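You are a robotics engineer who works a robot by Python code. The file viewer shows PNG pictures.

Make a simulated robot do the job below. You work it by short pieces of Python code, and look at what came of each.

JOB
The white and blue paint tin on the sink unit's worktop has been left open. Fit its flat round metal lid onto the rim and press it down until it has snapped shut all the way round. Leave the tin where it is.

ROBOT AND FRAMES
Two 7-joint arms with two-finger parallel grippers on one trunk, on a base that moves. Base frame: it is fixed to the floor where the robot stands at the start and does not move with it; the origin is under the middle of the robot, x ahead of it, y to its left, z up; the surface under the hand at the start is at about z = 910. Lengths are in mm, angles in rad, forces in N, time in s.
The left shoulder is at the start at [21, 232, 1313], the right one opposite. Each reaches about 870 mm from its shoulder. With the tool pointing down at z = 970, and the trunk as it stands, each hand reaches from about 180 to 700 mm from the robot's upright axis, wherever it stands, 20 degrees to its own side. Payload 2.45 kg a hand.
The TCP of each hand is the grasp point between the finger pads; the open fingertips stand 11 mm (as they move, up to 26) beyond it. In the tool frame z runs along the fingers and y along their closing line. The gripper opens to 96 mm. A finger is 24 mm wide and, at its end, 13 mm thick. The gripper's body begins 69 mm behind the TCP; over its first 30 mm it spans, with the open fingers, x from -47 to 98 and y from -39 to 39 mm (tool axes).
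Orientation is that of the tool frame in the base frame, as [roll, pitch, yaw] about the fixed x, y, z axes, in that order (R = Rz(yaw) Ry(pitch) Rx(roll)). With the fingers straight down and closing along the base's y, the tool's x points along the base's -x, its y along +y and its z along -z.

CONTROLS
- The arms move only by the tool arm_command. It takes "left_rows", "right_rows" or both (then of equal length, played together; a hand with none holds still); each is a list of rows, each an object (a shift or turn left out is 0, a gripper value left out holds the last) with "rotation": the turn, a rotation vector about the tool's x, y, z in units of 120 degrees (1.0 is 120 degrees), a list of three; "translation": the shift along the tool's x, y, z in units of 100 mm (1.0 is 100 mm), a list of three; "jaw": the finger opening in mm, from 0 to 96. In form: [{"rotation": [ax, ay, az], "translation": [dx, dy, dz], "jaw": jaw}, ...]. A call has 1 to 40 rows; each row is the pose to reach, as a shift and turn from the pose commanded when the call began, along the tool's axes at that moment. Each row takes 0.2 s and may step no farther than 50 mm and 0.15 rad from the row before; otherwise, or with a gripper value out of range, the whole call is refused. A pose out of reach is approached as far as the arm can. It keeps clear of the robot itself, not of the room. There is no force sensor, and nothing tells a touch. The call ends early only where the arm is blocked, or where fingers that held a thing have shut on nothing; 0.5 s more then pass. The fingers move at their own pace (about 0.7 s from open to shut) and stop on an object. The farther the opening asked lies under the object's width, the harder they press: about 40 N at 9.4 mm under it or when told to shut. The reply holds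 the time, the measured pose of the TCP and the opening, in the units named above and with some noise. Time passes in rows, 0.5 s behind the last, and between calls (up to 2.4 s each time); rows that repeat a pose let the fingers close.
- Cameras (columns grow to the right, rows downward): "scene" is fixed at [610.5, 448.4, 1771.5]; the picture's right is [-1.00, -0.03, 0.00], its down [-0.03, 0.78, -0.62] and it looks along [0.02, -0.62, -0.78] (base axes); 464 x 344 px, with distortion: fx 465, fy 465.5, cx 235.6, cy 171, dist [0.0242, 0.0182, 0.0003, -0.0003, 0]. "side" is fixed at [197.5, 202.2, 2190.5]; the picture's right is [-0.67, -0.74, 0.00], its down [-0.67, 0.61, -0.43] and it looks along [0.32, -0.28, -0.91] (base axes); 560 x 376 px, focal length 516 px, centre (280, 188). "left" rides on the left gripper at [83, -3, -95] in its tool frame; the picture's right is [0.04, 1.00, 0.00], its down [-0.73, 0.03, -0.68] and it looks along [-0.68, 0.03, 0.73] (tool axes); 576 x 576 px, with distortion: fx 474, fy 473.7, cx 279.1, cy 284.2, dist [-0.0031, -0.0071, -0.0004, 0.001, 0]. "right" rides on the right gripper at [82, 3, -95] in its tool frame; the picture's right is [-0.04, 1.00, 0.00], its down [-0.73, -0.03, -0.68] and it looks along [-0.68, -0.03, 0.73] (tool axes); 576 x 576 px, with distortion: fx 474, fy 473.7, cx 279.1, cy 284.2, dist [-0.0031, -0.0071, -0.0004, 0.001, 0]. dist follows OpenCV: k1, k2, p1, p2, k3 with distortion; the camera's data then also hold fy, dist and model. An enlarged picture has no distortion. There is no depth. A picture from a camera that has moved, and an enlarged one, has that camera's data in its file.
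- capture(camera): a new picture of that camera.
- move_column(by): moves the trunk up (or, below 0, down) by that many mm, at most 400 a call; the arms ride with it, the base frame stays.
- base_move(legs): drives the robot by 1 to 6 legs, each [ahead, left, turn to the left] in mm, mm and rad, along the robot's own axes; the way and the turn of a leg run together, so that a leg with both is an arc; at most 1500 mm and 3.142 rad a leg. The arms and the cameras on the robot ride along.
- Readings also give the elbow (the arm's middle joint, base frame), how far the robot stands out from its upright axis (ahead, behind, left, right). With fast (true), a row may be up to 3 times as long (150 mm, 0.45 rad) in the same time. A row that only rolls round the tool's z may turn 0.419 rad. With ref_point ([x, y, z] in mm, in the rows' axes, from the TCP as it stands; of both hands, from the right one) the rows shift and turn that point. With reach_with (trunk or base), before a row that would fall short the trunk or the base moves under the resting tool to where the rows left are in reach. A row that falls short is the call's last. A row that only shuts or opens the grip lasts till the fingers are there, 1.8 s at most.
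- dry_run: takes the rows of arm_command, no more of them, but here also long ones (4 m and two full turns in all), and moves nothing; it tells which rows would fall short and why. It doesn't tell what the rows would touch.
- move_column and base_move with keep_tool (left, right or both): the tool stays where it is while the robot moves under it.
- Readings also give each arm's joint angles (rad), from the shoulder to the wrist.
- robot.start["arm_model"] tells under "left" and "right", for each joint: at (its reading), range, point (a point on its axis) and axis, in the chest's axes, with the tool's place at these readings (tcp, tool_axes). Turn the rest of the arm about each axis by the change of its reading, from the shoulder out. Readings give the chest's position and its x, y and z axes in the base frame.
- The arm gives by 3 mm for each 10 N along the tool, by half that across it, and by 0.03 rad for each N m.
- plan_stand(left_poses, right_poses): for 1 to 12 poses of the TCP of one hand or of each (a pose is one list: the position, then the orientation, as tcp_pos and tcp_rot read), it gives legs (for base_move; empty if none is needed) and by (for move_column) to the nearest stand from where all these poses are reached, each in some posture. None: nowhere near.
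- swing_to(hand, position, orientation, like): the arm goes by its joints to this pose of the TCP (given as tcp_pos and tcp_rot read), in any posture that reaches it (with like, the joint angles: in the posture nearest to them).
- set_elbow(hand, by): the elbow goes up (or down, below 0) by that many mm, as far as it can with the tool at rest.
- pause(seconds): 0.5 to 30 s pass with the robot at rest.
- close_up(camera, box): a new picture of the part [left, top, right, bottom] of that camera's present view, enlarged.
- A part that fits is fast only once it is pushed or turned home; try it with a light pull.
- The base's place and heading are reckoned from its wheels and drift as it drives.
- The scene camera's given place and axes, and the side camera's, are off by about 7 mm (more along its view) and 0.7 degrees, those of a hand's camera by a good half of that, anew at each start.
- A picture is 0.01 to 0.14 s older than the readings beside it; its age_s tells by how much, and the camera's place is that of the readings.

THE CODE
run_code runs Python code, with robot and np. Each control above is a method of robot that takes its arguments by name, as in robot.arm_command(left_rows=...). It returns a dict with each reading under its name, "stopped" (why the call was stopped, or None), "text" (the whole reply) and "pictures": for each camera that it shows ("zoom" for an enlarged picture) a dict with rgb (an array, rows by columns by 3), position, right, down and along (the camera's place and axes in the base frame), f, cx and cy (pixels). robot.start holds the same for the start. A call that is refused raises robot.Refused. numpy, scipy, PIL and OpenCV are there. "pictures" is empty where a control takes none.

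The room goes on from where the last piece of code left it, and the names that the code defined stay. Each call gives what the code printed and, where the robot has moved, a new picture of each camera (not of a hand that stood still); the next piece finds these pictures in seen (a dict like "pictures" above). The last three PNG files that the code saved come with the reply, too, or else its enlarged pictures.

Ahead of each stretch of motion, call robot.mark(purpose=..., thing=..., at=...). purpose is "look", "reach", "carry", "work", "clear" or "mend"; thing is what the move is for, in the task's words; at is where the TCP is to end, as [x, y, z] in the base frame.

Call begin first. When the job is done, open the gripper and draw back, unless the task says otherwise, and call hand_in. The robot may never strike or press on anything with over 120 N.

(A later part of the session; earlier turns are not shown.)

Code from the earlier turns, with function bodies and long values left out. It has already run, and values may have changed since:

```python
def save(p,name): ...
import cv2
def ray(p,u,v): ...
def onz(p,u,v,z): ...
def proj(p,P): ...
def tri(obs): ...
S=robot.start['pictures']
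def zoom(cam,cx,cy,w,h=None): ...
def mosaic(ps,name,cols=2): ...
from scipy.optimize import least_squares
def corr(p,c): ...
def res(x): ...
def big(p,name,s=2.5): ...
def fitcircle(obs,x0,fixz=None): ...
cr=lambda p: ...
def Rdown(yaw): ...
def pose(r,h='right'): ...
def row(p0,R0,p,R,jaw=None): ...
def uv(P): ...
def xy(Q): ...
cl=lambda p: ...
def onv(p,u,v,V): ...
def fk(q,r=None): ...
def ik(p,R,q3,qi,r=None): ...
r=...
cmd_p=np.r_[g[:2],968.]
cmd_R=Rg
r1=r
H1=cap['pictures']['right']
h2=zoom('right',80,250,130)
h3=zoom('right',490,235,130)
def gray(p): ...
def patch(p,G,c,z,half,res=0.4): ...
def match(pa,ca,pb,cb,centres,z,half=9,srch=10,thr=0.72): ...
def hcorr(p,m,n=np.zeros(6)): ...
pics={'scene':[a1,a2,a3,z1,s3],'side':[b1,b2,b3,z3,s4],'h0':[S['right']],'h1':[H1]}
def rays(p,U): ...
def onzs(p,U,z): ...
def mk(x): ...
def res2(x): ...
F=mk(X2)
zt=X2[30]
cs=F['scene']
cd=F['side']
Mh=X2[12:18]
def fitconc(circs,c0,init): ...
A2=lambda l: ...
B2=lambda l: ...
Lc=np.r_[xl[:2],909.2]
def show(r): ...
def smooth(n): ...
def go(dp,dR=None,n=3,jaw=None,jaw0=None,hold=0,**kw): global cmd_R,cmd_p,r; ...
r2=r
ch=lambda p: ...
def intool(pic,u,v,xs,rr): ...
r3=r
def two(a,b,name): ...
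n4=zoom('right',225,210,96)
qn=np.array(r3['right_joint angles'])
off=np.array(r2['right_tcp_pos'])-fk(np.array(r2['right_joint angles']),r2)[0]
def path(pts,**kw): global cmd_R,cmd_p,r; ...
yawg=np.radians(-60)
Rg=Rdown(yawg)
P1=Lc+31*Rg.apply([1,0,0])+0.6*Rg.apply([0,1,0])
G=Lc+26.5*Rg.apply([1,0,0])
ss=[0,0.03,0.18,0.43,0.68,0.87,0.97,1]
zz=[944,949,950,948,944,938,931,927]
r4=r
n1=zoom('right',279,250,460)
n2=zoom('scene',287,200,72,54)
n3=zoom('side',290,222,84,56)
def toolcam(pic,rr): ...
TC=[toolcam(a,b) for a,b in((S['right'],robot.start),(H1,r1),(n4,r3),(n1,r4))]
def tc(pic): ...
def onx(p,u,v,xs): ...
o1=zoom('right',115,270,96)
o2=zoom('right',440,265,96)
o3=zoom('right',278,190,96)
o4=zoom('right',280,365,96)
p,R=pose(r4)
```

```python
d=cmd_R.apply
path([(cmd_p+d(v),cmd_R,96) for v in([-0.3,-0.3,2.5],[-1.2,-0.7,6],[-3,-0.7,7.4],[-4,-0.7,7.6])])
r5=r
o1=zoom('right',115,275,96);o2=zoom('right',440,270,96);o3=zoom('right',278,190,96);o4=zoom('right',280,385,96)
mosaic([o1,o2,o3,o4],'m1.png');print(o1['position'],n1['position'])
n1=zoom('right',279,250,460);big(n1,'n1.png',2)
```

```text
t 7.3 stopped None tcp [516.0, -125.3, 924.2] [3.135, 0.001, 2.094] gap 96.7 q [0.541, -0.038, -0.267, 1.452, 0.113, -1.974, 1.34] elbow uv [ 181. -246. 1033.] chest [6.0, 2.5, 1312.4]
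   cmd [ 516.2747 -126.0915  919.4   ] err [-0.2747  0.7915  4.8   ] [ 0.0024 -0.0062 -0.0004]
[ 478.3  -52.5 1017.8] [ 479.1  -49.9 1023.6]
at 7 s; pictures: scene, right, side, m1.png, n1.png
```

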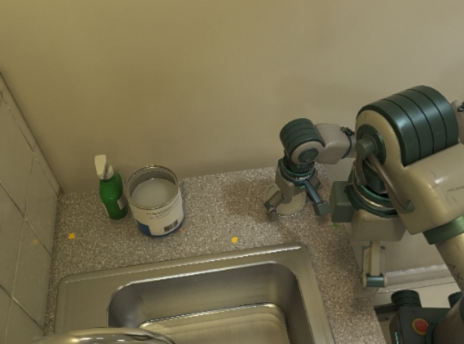

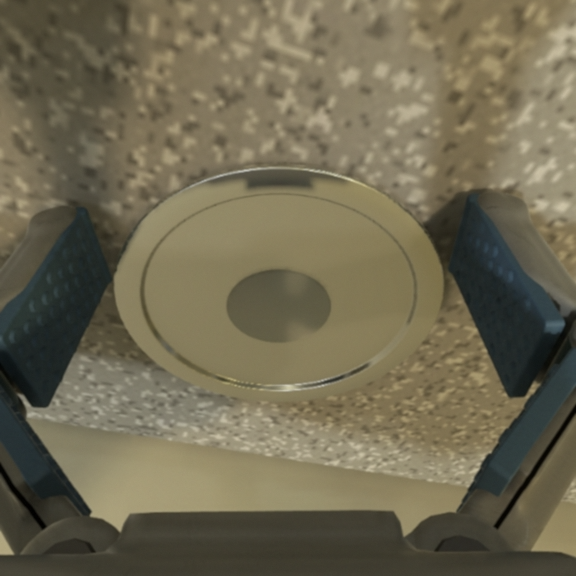

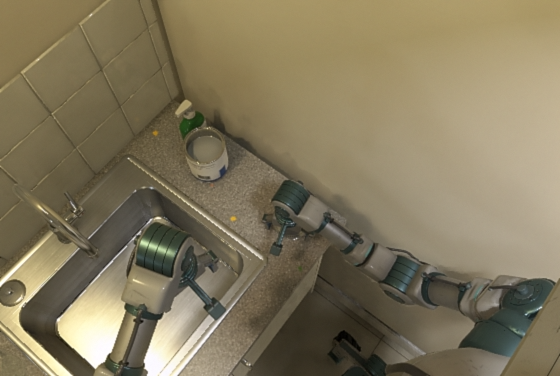

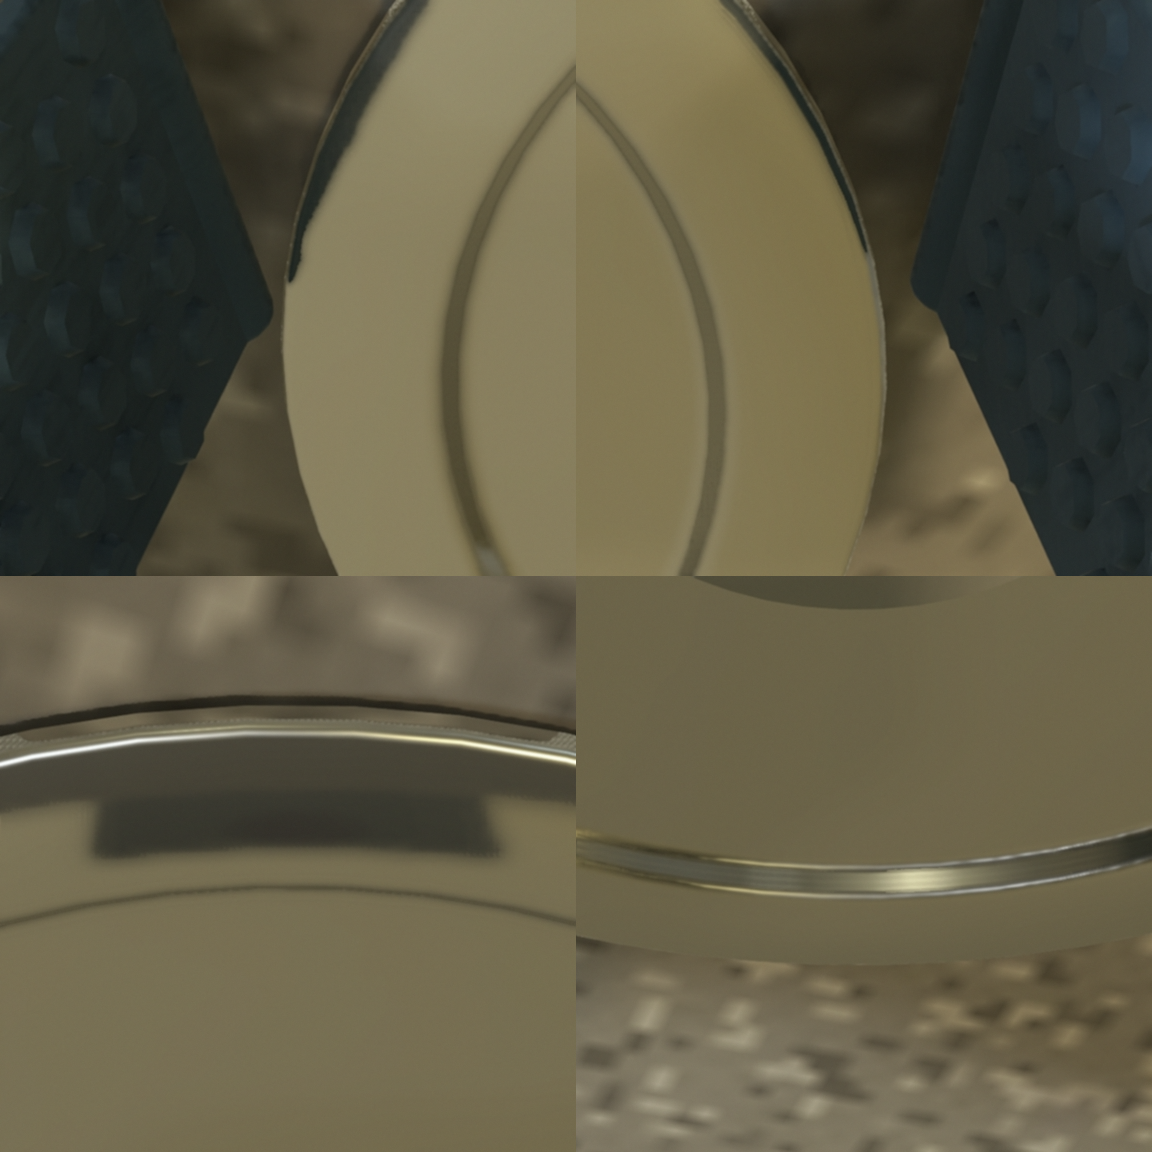

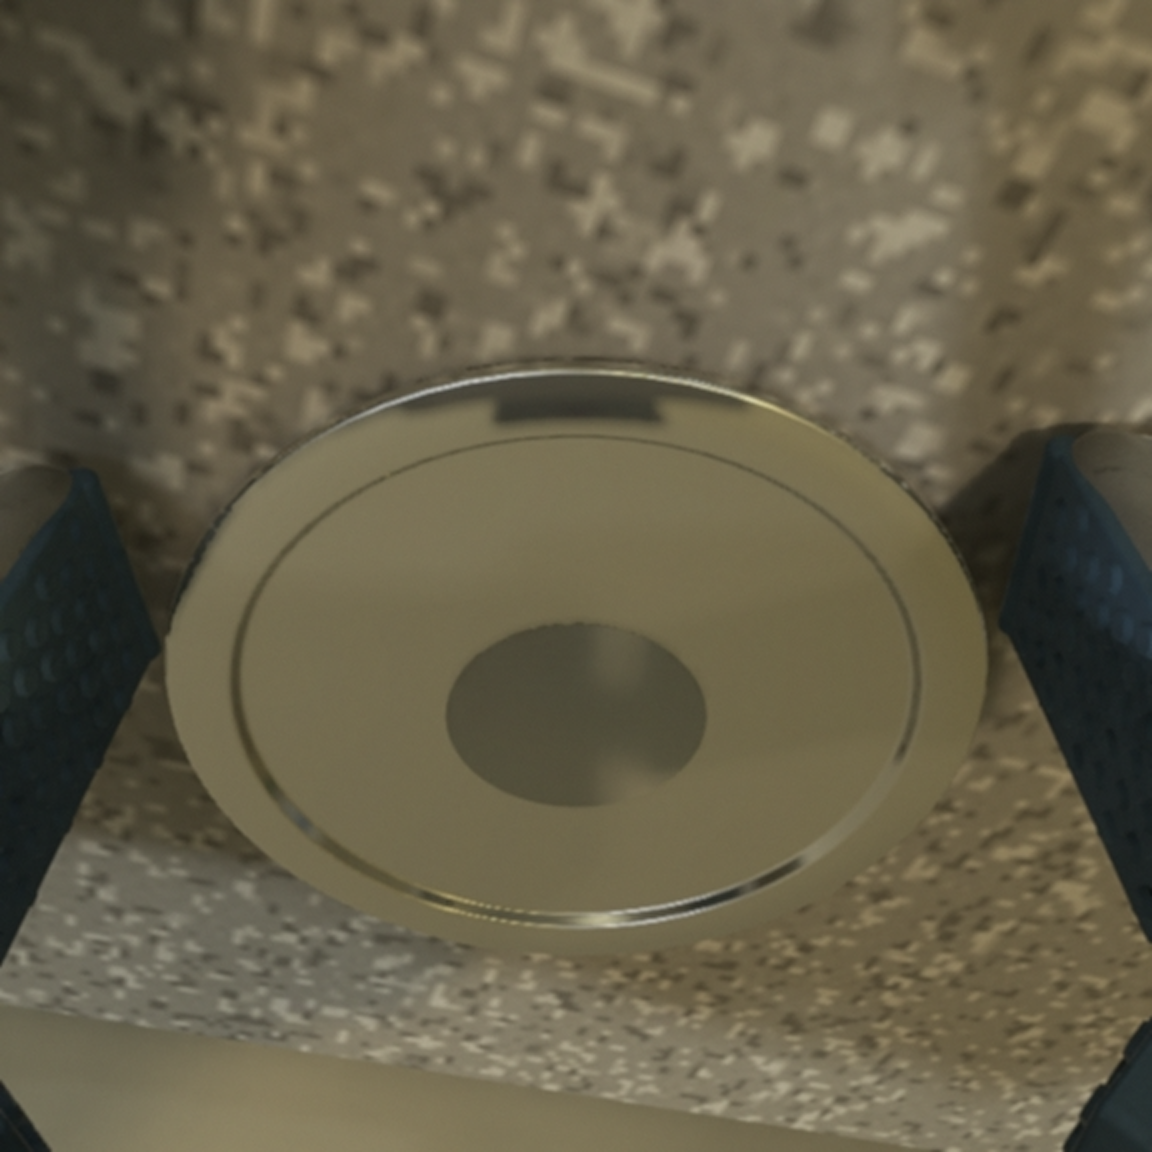

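```python
print(r5['text'])
for z in(11,12,13):
  print('welltop',fitcircle([(tc(n1),A2([(231,680),(923,675),(576,434),(580,928)]))],[-30,0,z,42],z),
 'outer',fitcircle([(tc(n1),A2([(165,660),(989,660),(576,371),(580,956)]))],[-30,0,z,49],z))
print('lips',onx(tc(o1),246,308,-11.2),onx(tc(o2),362,280,-11.2))
print('fk',fk(np.array(r5['right_joint angles']),r5)[0]+off,fk(np.array(r4['right_joint angles']),r4)[0]+off,fk(np.array(r3['right_joint angles']),r3)[0]+off)
n2=zoom('scene',272,213,48,36);n3=zoom('scene',310,197,48,36);n5=zoom('side',268,228,48,32);n6=zoom('side',305,238,48,32)
up=lambda a:cv2.resize(a['rgb'],None,fx=1.3,fy=1.3,interpolation=cv2.INTER_CUBIC)
mosaic([up(n2),up(n3),up(n5),up(n6)],'m2.png')
o5=zoom('right',75,245,150);o6=zoom('right',485,235,150)
br=lambda a,k=1.8:np.clip(np.asarray(a['rgb'],float)*k,0,255)
mosaic([br(o5),br(o6)],'m1.png')
```

```text
time: 7.3
left_tcp_pos: [476.1, 167.2, 1261.7]
left_tcp_rot: [-3.14, -0.003, -3.141]
left_finger_gap: 96.1
left_joint angles: [1.67, 0.634, -1.239, 1.693, 1.702, -1.944, 1.098]
left_elbow: [312.9, 413.8, 1350.4]
right_tcp_pos: [516.0, -125.3, 924.2]
right_tcp_rot: [3.135, 0.001, 2.094]
right_finger_gap: 96.7
right_joint angles: [0.541, -0.038, -0.267, 1.452, 0.113, -1.974, 1.34]
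right_elbow: [221.1, -211.0, 1033.3]
right joints allow a turn about the tool's z of: [1.745, -4.887]
trunk travel left (down, up): [-480.0, 87.0]
robot x, y, heading: [-2.0, -1.4, -0.001]
stands out: [579.0, 312.0, 491.0, 288.0]
chest position: [6.0, 2.5, 1312.4]
chest axes: [[1.0, 0.0001, -0.0065], [-0.0001, 1.0, -0.0018], [0.0065, 0.0018, 1.0]]
welltop (array([-28.8226,   0.0774,  11.    ,  41.9754]), np.float64(0.07474629070028267)) outer (array([-28.9392,   0.0562,  11.    ,  49.3388]), np.float64(0.1571394434784115))
welltop (array([-29.8539,   0.0341,  12.    ,  42.3884]), np.float64(0.0754817665021813)) outer (array([-29.9717,   0.0127,  12.    ,  49.8243]), np.float64(0.15868563737137278))
welltop (array([-30.8851,  -0.0092,  13.    ,  42.8014]), np.float64(0.07621724230409281)) outer (array([-31.0041,  -0.0308,  13.    ,  50.3097]), np.float64(0.1602318312643505))
lips [-11.2    -47.4001   8.4438] [-11.2     48.6634   8.5594]
fk [ 517.3332 -123.7784  922.2126] [ 515.1643 -120.3567  926.7982] [ 561.218  -117.3004  938.2379]
at 7 s; pictures: m2.png, m1.png
```

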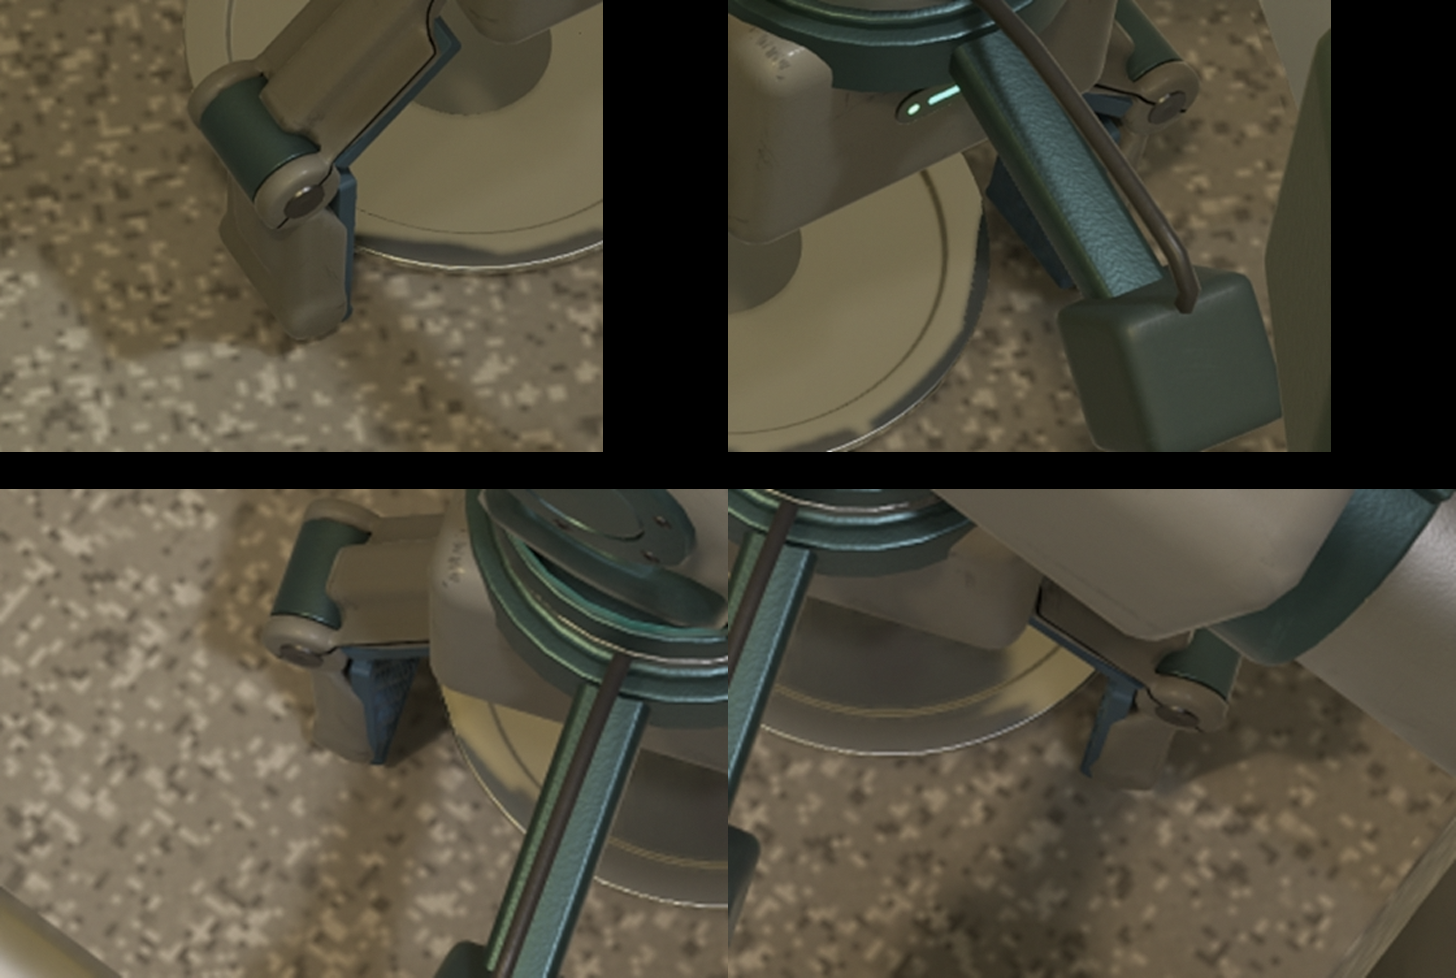

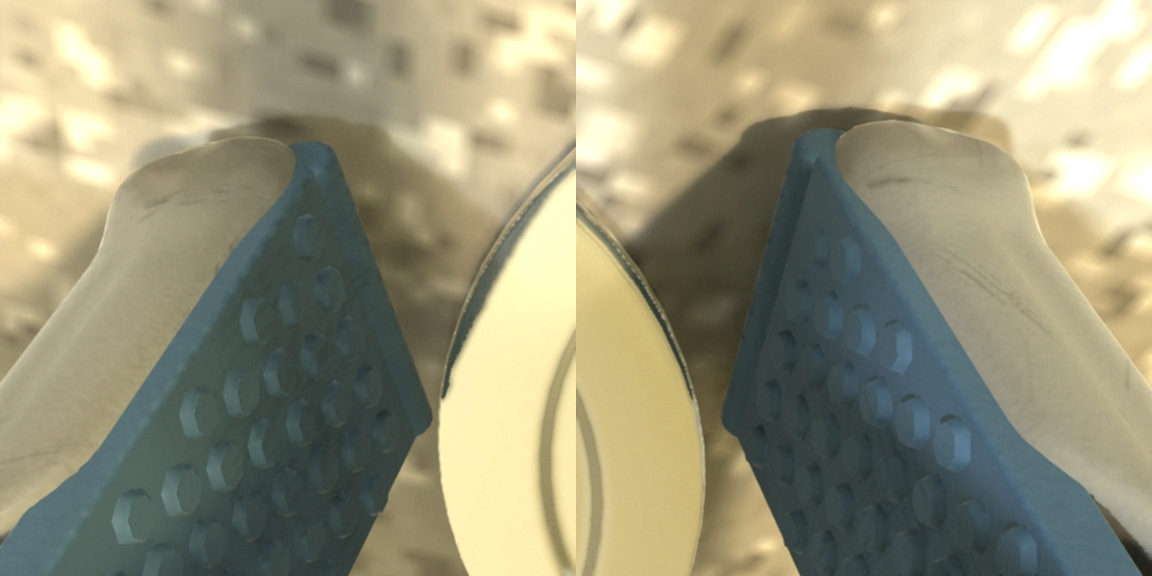

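```python
print('+y near',tri([(cs(n2),346/1.3,314/1.3),(cd(n5),378/1.3,269/1.3)]))
print('-y near',tri([(cs(n3),340/1.3,282/1.3),(cd(n6),360/1.3,282/1.3)]))
print('+y pin',tri([(cs(n2),305/1.3,202/1.3),(cd(n5),301/1.3,167/1.3)]))
print('-y pin',tri([(cs(n3),439/1.3,108/1.3),(cd(n6),449/1.3,226/1.3)]))
def handpose(pic,thr=0.7):
    """true pose of the hand camera from the worktop's speckle"""
    W=[];U=[]
    gr=[(x,y) for x in np.arange(420,1010,12) for y in np.arange(-250,30,12)]
    for k in('scene','side'):
        for pb in pics[k]:
            for a,b in match(pic,ch,pb,F[k],gr,zt,half=8,srch=8,thr=thr):
                U.append(a);W.append(onz(F[k](pb),b[0],b[1],zt))
    U=np.array(U);W=np.array(W)
    s=least_squares(lambda n:np.r_[(onzs(hcorr(pic,Mh,n),U,zt)-W)[:,:2].ravel()/0.15,n[:3]/5,n[3:]/0.01],np.zeros(6),loss='soft_l1',x_scale='jac')
    print(len(U),'matches',s.x,np.std(s.fun)*0.15);return s.x
H5=seen['right'];nn=handpose(H5);hc=lambda p:hcorr(p,Mh,nn)
print('+y near',tri([(cs(n2),346/1.3,314/1.3),(cd(n5),378/1.3,269/1.3),(hc(o6),239,152)]))
print('-y near',tri([(cs(n3),340/1.3,282/1.3),(cd(n6),360/1.3,282/1.3),(hc(o5),313,165)]))
print('-y far',tri([(cs(n3),265/1.3,193/1.3),(hc(o5),414,418)]))
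print('lid',fitcircle([(hc(n1),A2([(165,660),(989,660),(576,371),(580,956)]))],[530,-149,911.1,49],911.1))
```

```text
+y near (array([552.3107, -90.5089, 911.4688]), [np.float64(0.37102808404268356), np.float64(0.3710280840426484)])
-y near (array([ 467.8326, -138.7296,  913.3697]), [np.float64(0.18193407610689208), np.float64(0.18193407610684761)])
+y pin (array([561.6034, -82.4928, 958.0878]), [np.float64(0.14671135398823587), np.float64(0.14671135398815405)])
-y pin (array([ 455.6707, -144.329 ,  957.8137]), [np.float64(0.1851104223209896), np.float64(0.18511042232105313)])
124 matches [ 0.3659  0.9103  0.7903 -0.002   0.0005 -0.001 ] 0.08066673479444372
+y near (array([552.3304, -90.2785, 912.6702]), [np.float64(0.7395036502165812), np.float64(0.2156163602517965), np.float64(0.5913130993795266)])
-y near (array([ 468.1849, -138.8631,  913.4786]), [np.float64(0.5628798442016791), np.float64(0.23048560756554), np.float64(0.7768725050390495)])
-y far (array([ 480.2377, -154.8802,  917.1299]), [np.float64(0.13843275266132485), np.float64(0.1384327526613143)])
lid (array([ 530.3203, -149.7741,  911.1   ,   49.436 ]), np.float64(0.06589946442517491))
at 7 s; pictures: none, as the robot has not moved
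```

```python
G=cmd_p+cmd_R.apply([2,0,0])
robot.mark(purpose='mend',thing='flat round metal lid',at=[float(a) for a in G])
d=cmd_R.apply
path([(cmd_p+d(v),cmd_R,96) for v in([0.5,0,-5],[2.5,0,-7],[5.5,0,-6.5],[6,0,-3],[5.5,0,-0.3],[3.5,0,-0.1],[2,0,-0.1])])
r6=r
def lidlook(name='m1.png'):
    global o1,o2,o3,o4
    o1=zoom('right',115,280,96);o2=zoom('right',440,275,96);o3=zoom('right',278,200,96);o4=zoom('right',280,400,96)
    mosaic([br(o1,1.4),br(o2,1.4),o3,o4],name);print(o1['position'])
lidlook()
n1=zoom('right',279,280,460);big(n1,'n1.png',2)
```

```text
t 9.1 stopped None tcp [514.3, -123.9, 922.5] [3.132, -0.001, 2.098] gap 96.7 q [0.531, -0.04, -0.265, 1.466, 0.112, -1.97, 1.339] elbow uv [ 179. -245. 1032.] chest [5.7, 2.6, 1311.9]
   cmd [ 515.2747 -124.3595  919.5   ] err [-0.9747  0.4595  3.    ] [ 0.0057 -0.0078  0.0036]
[ 476.4  -51.4 1017.3]
at 9 s; pictures: scene, side, m1.png, n1.png
```

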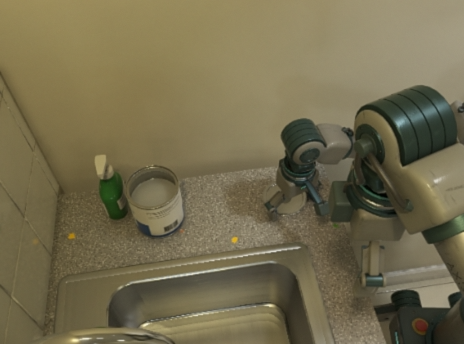

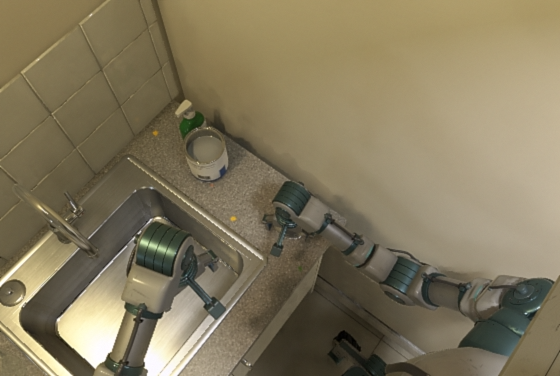

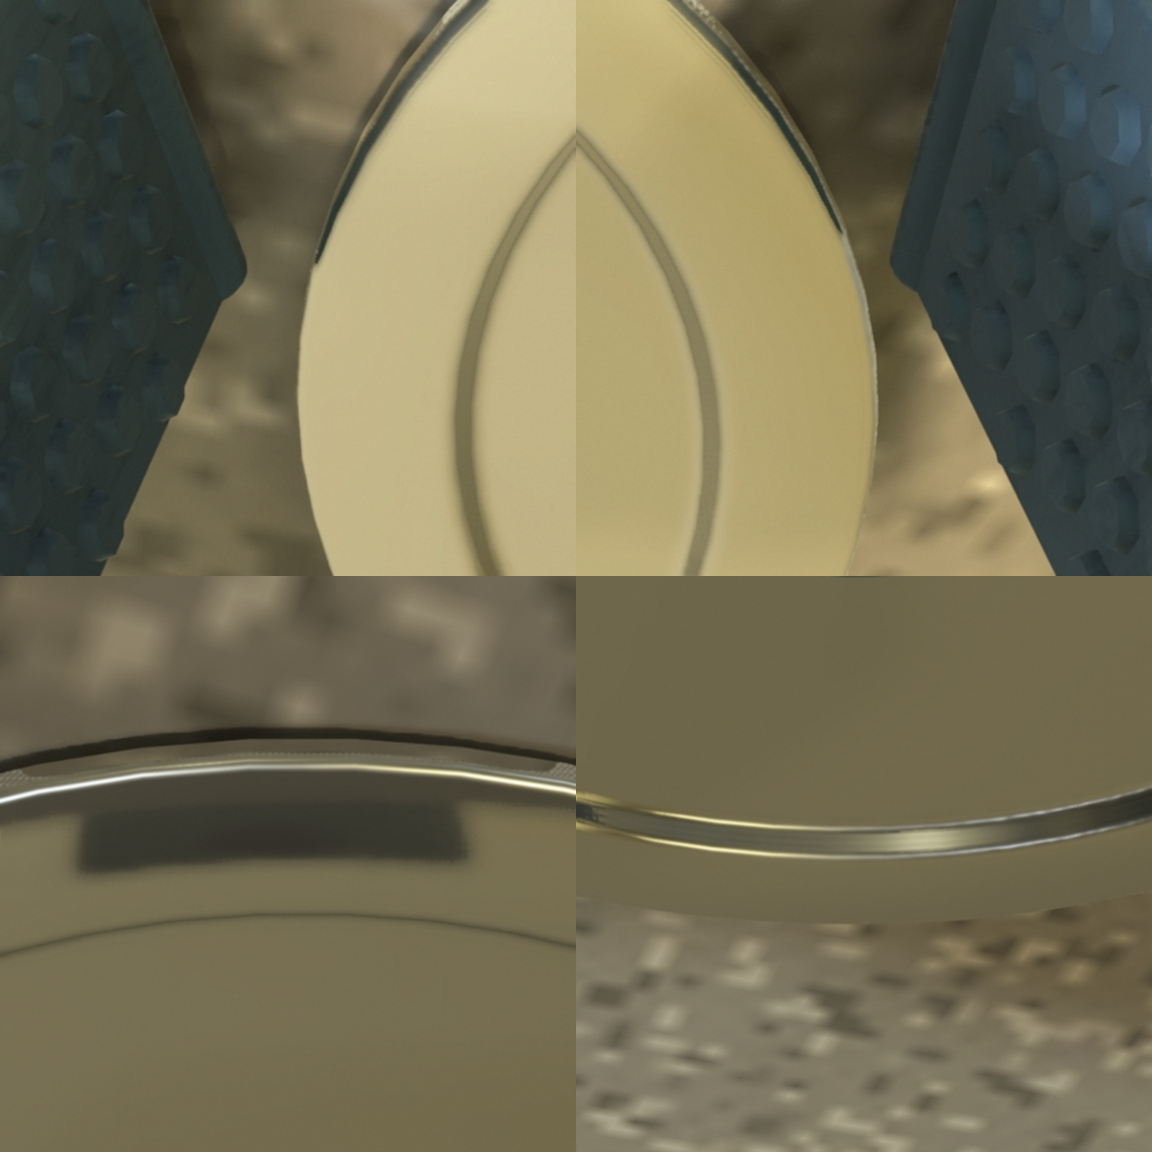

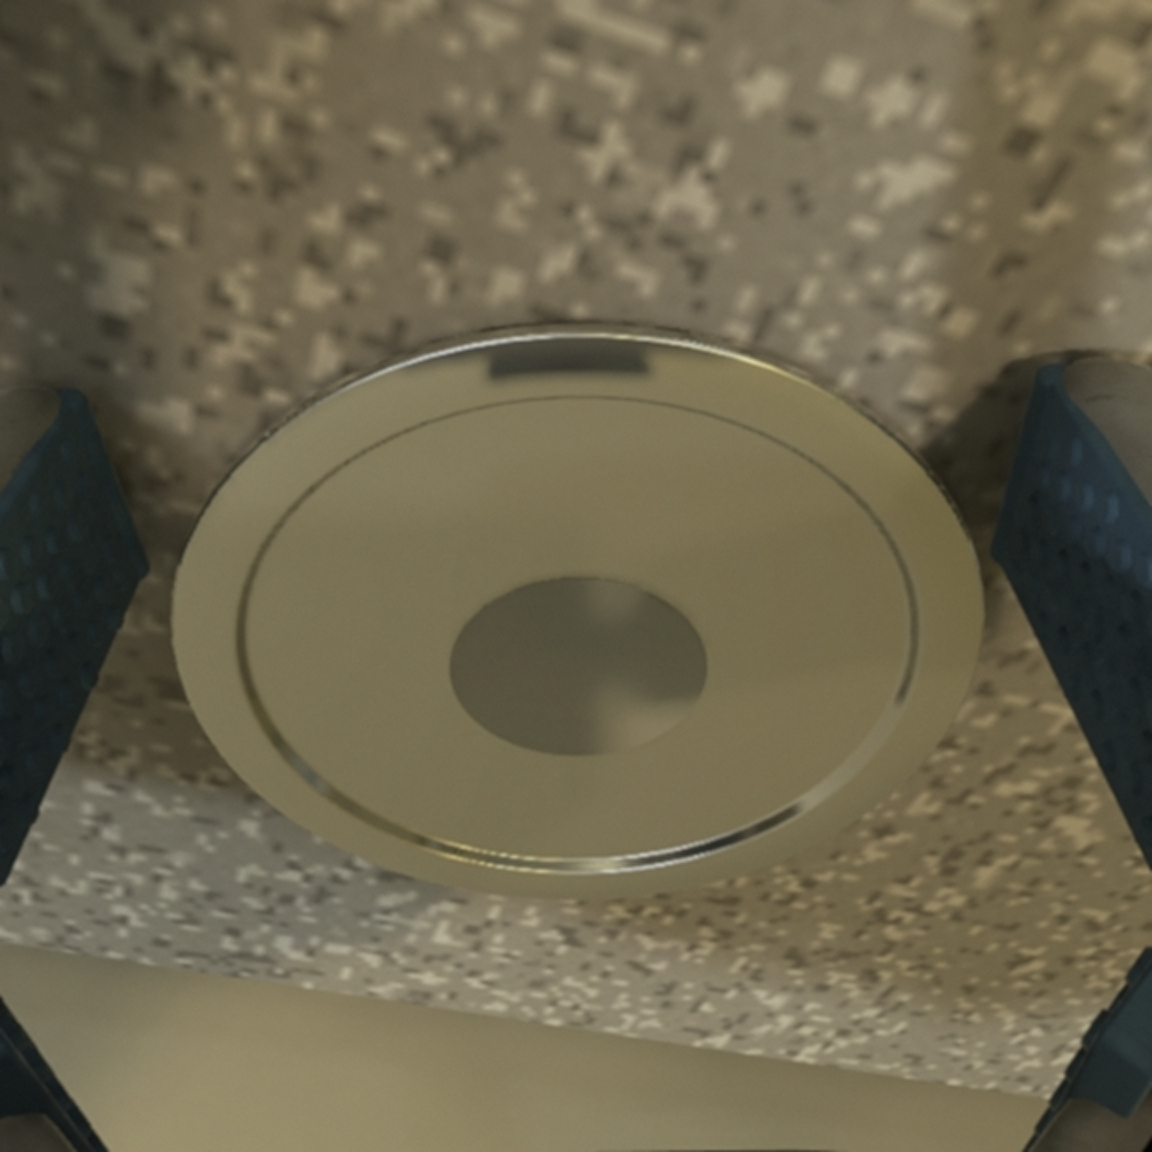

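```python
for z in(9,10,11):
  print('welltop',fitcircle([(tc(n1),A2([(236,632),(918,628),(580,395),(580,873)]))],[-30,0,z,42],z),
 'outer',fitcircle([(tc(n1),A2([(171,615),(985,610),(580,334),(580,900)]))],[-30,0,z,49],z))
print('lips',onx(tc(o1),220,268,-11.2),onx(tc(o2),341,262,-11.2))
H6=robot.capture(camera='right')['pictures']['right'];nn=handpose(H6)
print('lid',fitcircle([(hc(n1),A2([(171,615),(985,610),(580,334),(580,900)]))],[530,-149,911.1,49],911.1))
n2=zoom('scene',272,213,48,36);n3=zoom('scene',310,197,48,36);n5=zoom('side',268,228,48,32);n6=zoom('side',305,238,48,32)
mosaic([br(dict(rgb=up(a)),1.4) for a in(n2,n3,n5,n6)],'m2.png')
o5=zoom('right',75,245,150);o6=zoom('right',485,235,150)
mosaic([br(o5,1.5),br(o6,1.5)],'m1.png')
```

```text
welltop (array([-31.4871,  -0.0175,   9.    ,  41.5692]), np.float64(0.14649439131379308)) outer (array([-31.5523,   0.0835,   9.    ,  48.9089]), np.float64(0.1250049045117844))
welltop (array([-32.5659,  -0.0626,  10.    ,  41.9864]), np.float64(0.14796477795757865)) outer (array([-32.6316,   0.0394,  10.    ,  49.3998]), np.float64(0.12625959788502952))
welltop (array([-33.6446,  -0.1077,  11.    ,  42.4036]), np.float64(0.14943516460136072)) outer (array([-33.711 ,  -0.0047,  11.    ,  49.8907]), np.float64(0.1275142912582879))
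lips [-11.2    -48.853    9.2171] [-11.2     47.5018   7.7673]
125 matches [-0.0758  0.2513  0.4495 -0.0018  0.0009 -0.0013] 0.057267179419010474
lid (array([ 530.7832, -151.8097,  911.1   ,   49.4682]), np.float64(0.06355008398261387))
at 9 s; pictures: m2.png, m1.png
```

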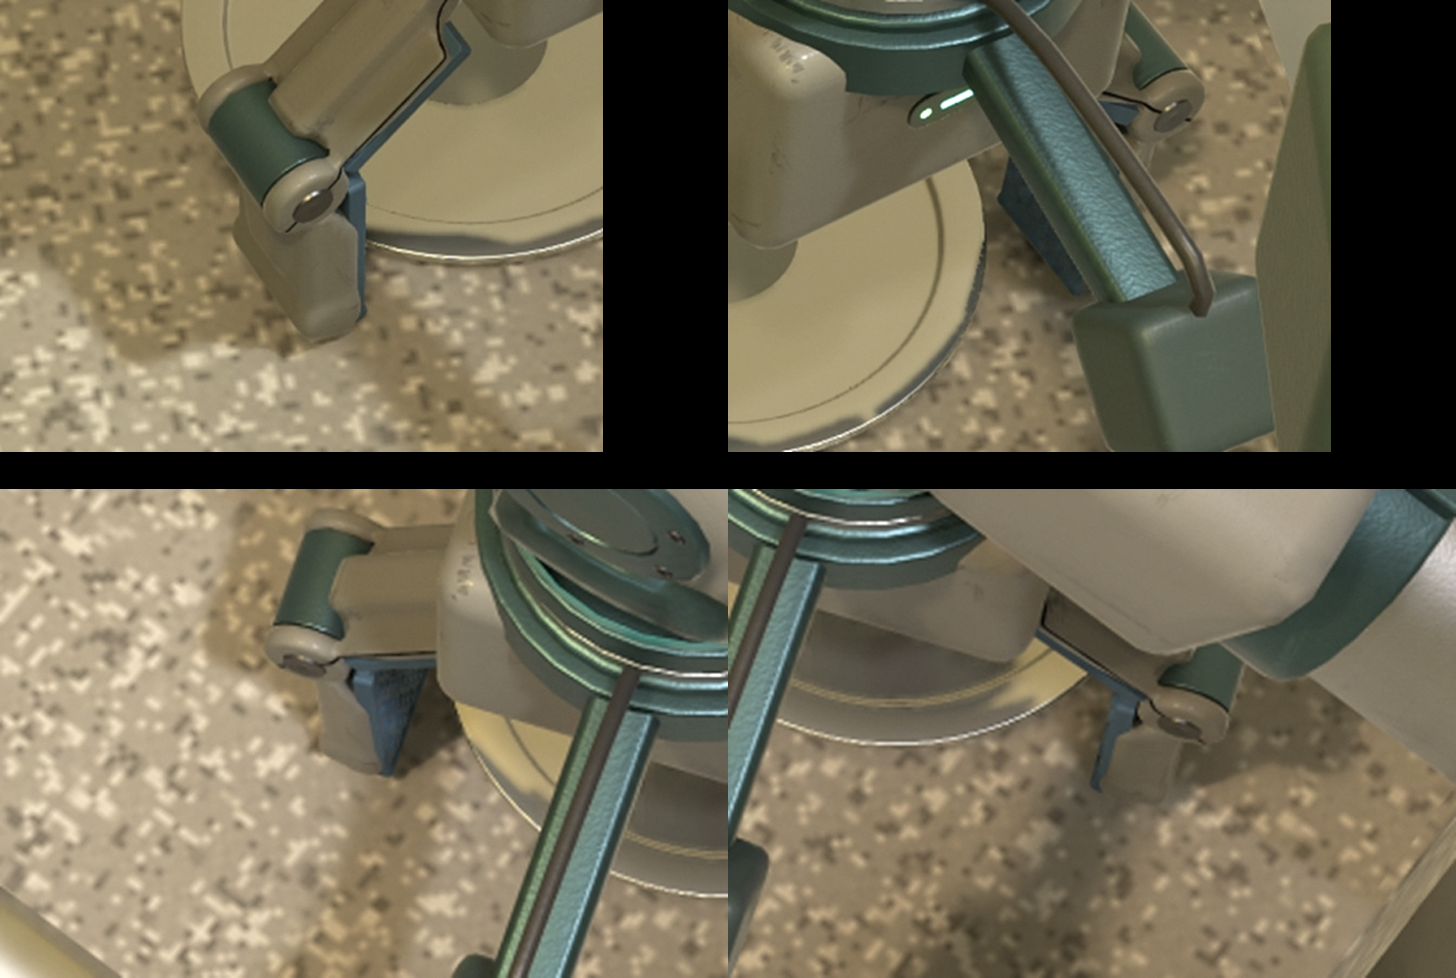

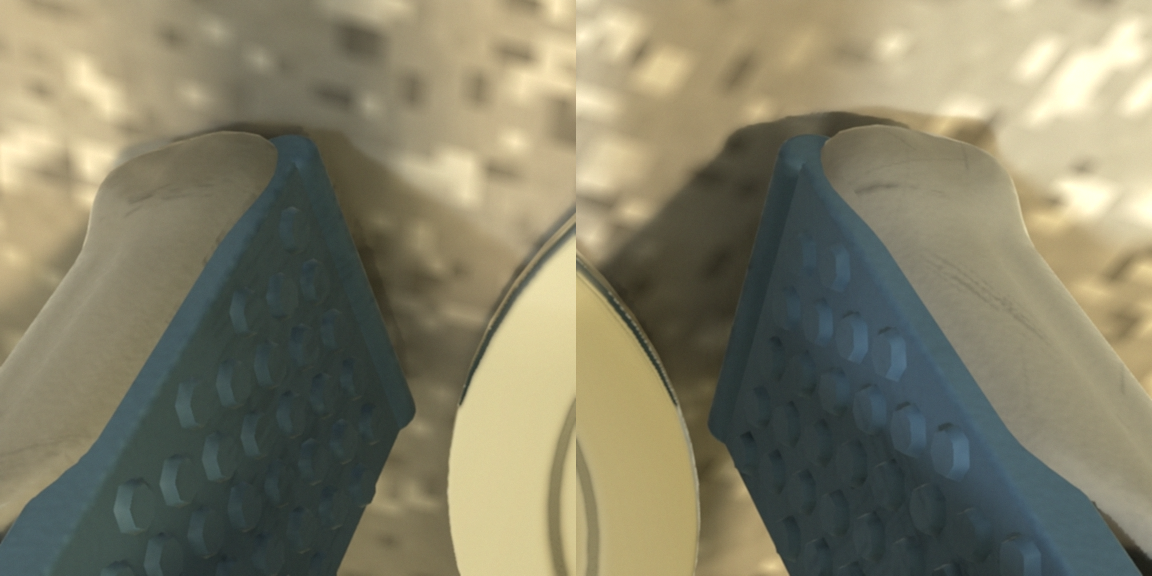

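```python
d=cmd_R.apply
G=cmd_p+d([0,0.3,0.2])
robot.mark(purpose='mend',thing='flat round metal lid',at=[float(a) for a in G])
path([(cmd_p+d(v),cmd_R,96) for v in([0.3,0,-4.5],[3,0.2,-6.5],[8,0.3,-6],[10,0.3,-3],[10,0.3,0],[8,0.3,0.2],[5,0.3,0.2],[2,0.3,0.2],[0,0.3,0.2])])
r7=r
lidlook()
n1=zoom('right',279,280,460);big(n1,'n1.png',2)
```

```text
t 11.3 stopped None tcp [515.8, -124.4, 920.3] [3.14, -0.001, 2.094] gap 96.1 q [0.538, -0.044, -0.264, 1.449, 0.108, -1.97, 1.339] elbow uv [ 181. -246. 1031.] chest [5.7, 2.6, 1311.9]
   cmd [ 515.5345 -124.2095  919.3   ] err [ 0.2655 -0.1905  1.    ] [ 0.0017 -0.0009 -0.0004]
[ 477.8  -50.9 1015.6]
at 11 s; pictures: scene, side, m1.png, n1.png
```

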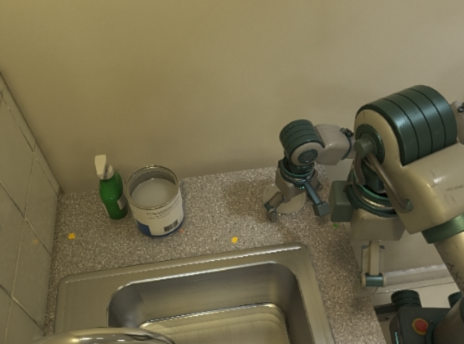

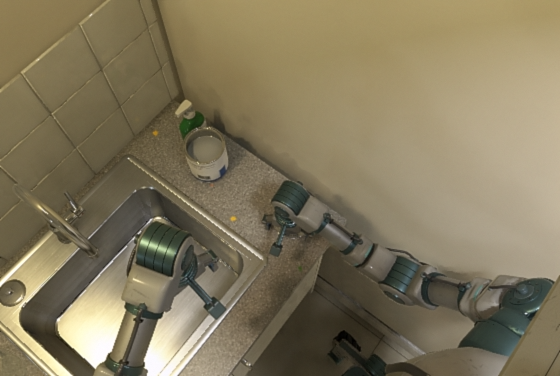

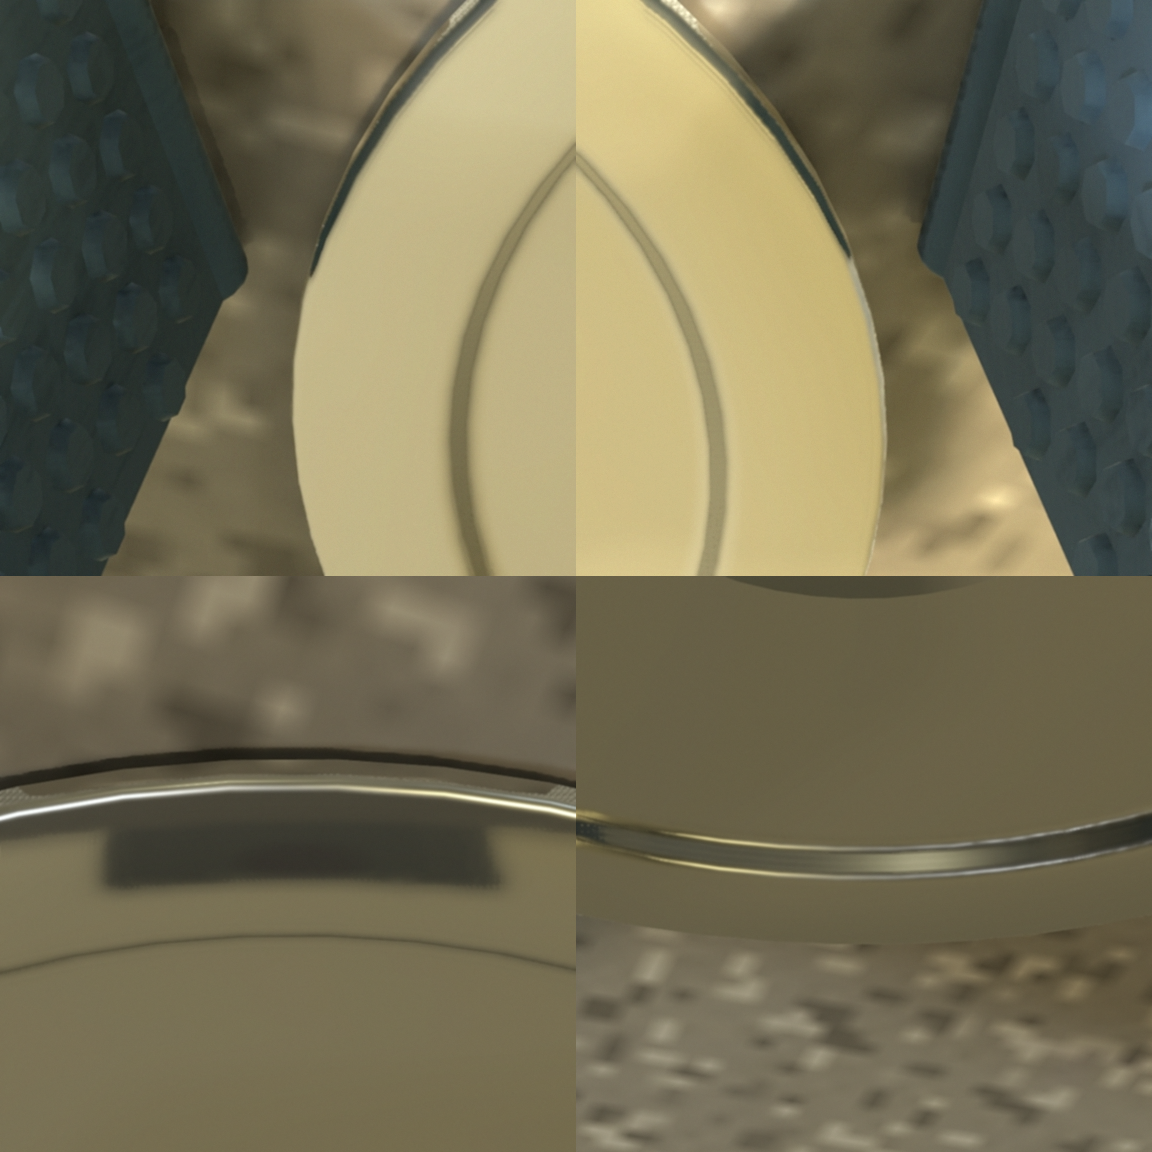

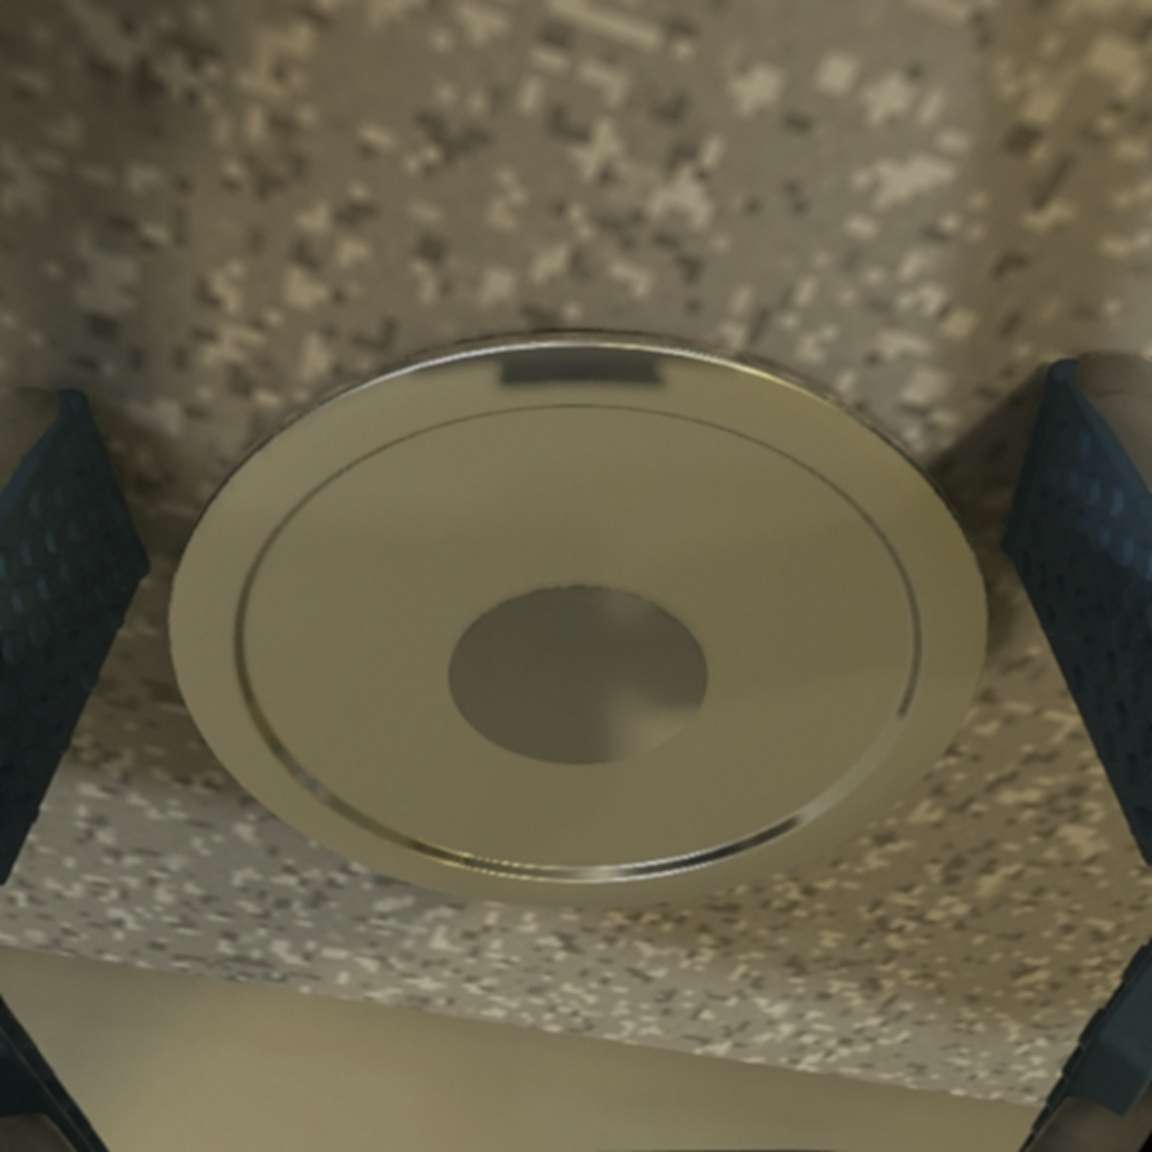

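```python
for z in(8,9):
  print('welltop',fitcircle([(tc(n1),A2([(234,640),(922,638),(580,404),(580,882)]))],[-30,0,z,42],z),
 'outer',fitcircle([(tc(n1),A2([(169,622),(988,620),(580,343),(580,908)]))],[-30,0,z,49],z))
H7=robot.capture(camera='right')['pictures']['right'];nn=handpose(H7)
print('lid',fitcircle([(hc(n1),A2([(169,622),(988,620),(580,343),(580,908)]))],[530,-149,911.1,49],911.1))
print(r7['text'])
```

```text
welltop (array([-32.0976,   0.0754,   8.    ,  41.8033]), np.float64(0.12712062396806362)) outer (array([-32.0465,   0.122 ,   8.    ,  49.0387]), np.float64(0.14091332857765526))
welltop (array([-33.1934,   0.0308,   9.    ,  42.2271]), np.float64(0.1284094896841747)) outer (array([-33.1418,   0.0778,   9.    ,  49.5359]), np.float64(0.14234203740928522))
120 matches [ 0.7729 -0.0608  0.656  -0.0021 -0.0003  0.0009] 0.056707926818243104
lid (array([ 531.5242, -152.1636,  911.1   ,   49.294 ]), np.float64(0.0964913202295289))
time: 11.3
left_tcp_pos: [477.1, 165.9, 1261.0]
left_tcp_rot: [-3.14, -0.003, -3.141]
left_finger_gap: 96.1
left_joint angles: [1.67, 0.634, -1.239, 1.693, 1.702, -1.944, 1.098]
left_elbow: [310.7, 413.1, 1349.7]
right_tcp_pos: [515.8, -124.4, 920.3]
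right_tcp_rot: [3.14, -0.001, 2.094]
right_finger_gap: 96.1
right_joint angles: [0.538, -0.044, -0.264, 1.449, 0.108, -1.97, 1.339]
right_elbow: [221.2, -210.7, 1031.1]
right joints allow a turn about the tool's z of: [1.571, -4.887]
trunk travel left (down, up): [-480.0, 87.0]
robot x, y, heading: [-2.0, -1.5, -0.001]
stands out: [579.0, 311.0, 491.0, 288.0]
chest position: [5.7, 2.6, 1311.9]
chest axes: [[1.0, 0.0, -0.007], [0.0, 1.0, -0.0015], [0.007, 0.0015, 1.0]]
at 11 s; pictures: none, as the robot has not moved
```

```python
d=cmd_R.apply
G=cmd_p+d([0,0,1.0])
robot.mark(purpose='reach',thing='flat round metal lid',at=[float(a) for a in G])
path([(G,cmd_R,96),(G,cmd_R,90)])
r8=r
lidlook()
n1=zoom('right',279,280,460);big(n1,'n1.png',2)
```

```text
t 12.0 stopped None tcp [515.0, -122.4, 921.9] [-3.141, 0.001, 2.093] gap 91.5 q [0.541, -0.044, -0.264, 1.447, 0.106, -1.974, 1.339] elbow uv [ 182. -245. 1034.] chest [4.6, 2.4, 1313.2]
   cmd [ 515.5345 -124.2095  918.3   ] err [-0.5345  1.8095  3.6   ] [-0.0012  0.     -0.0014]
[ 477.3  -51.8 1018.2]
at 12 s; pictures: scene, right, side, m1.png, n1.png
```

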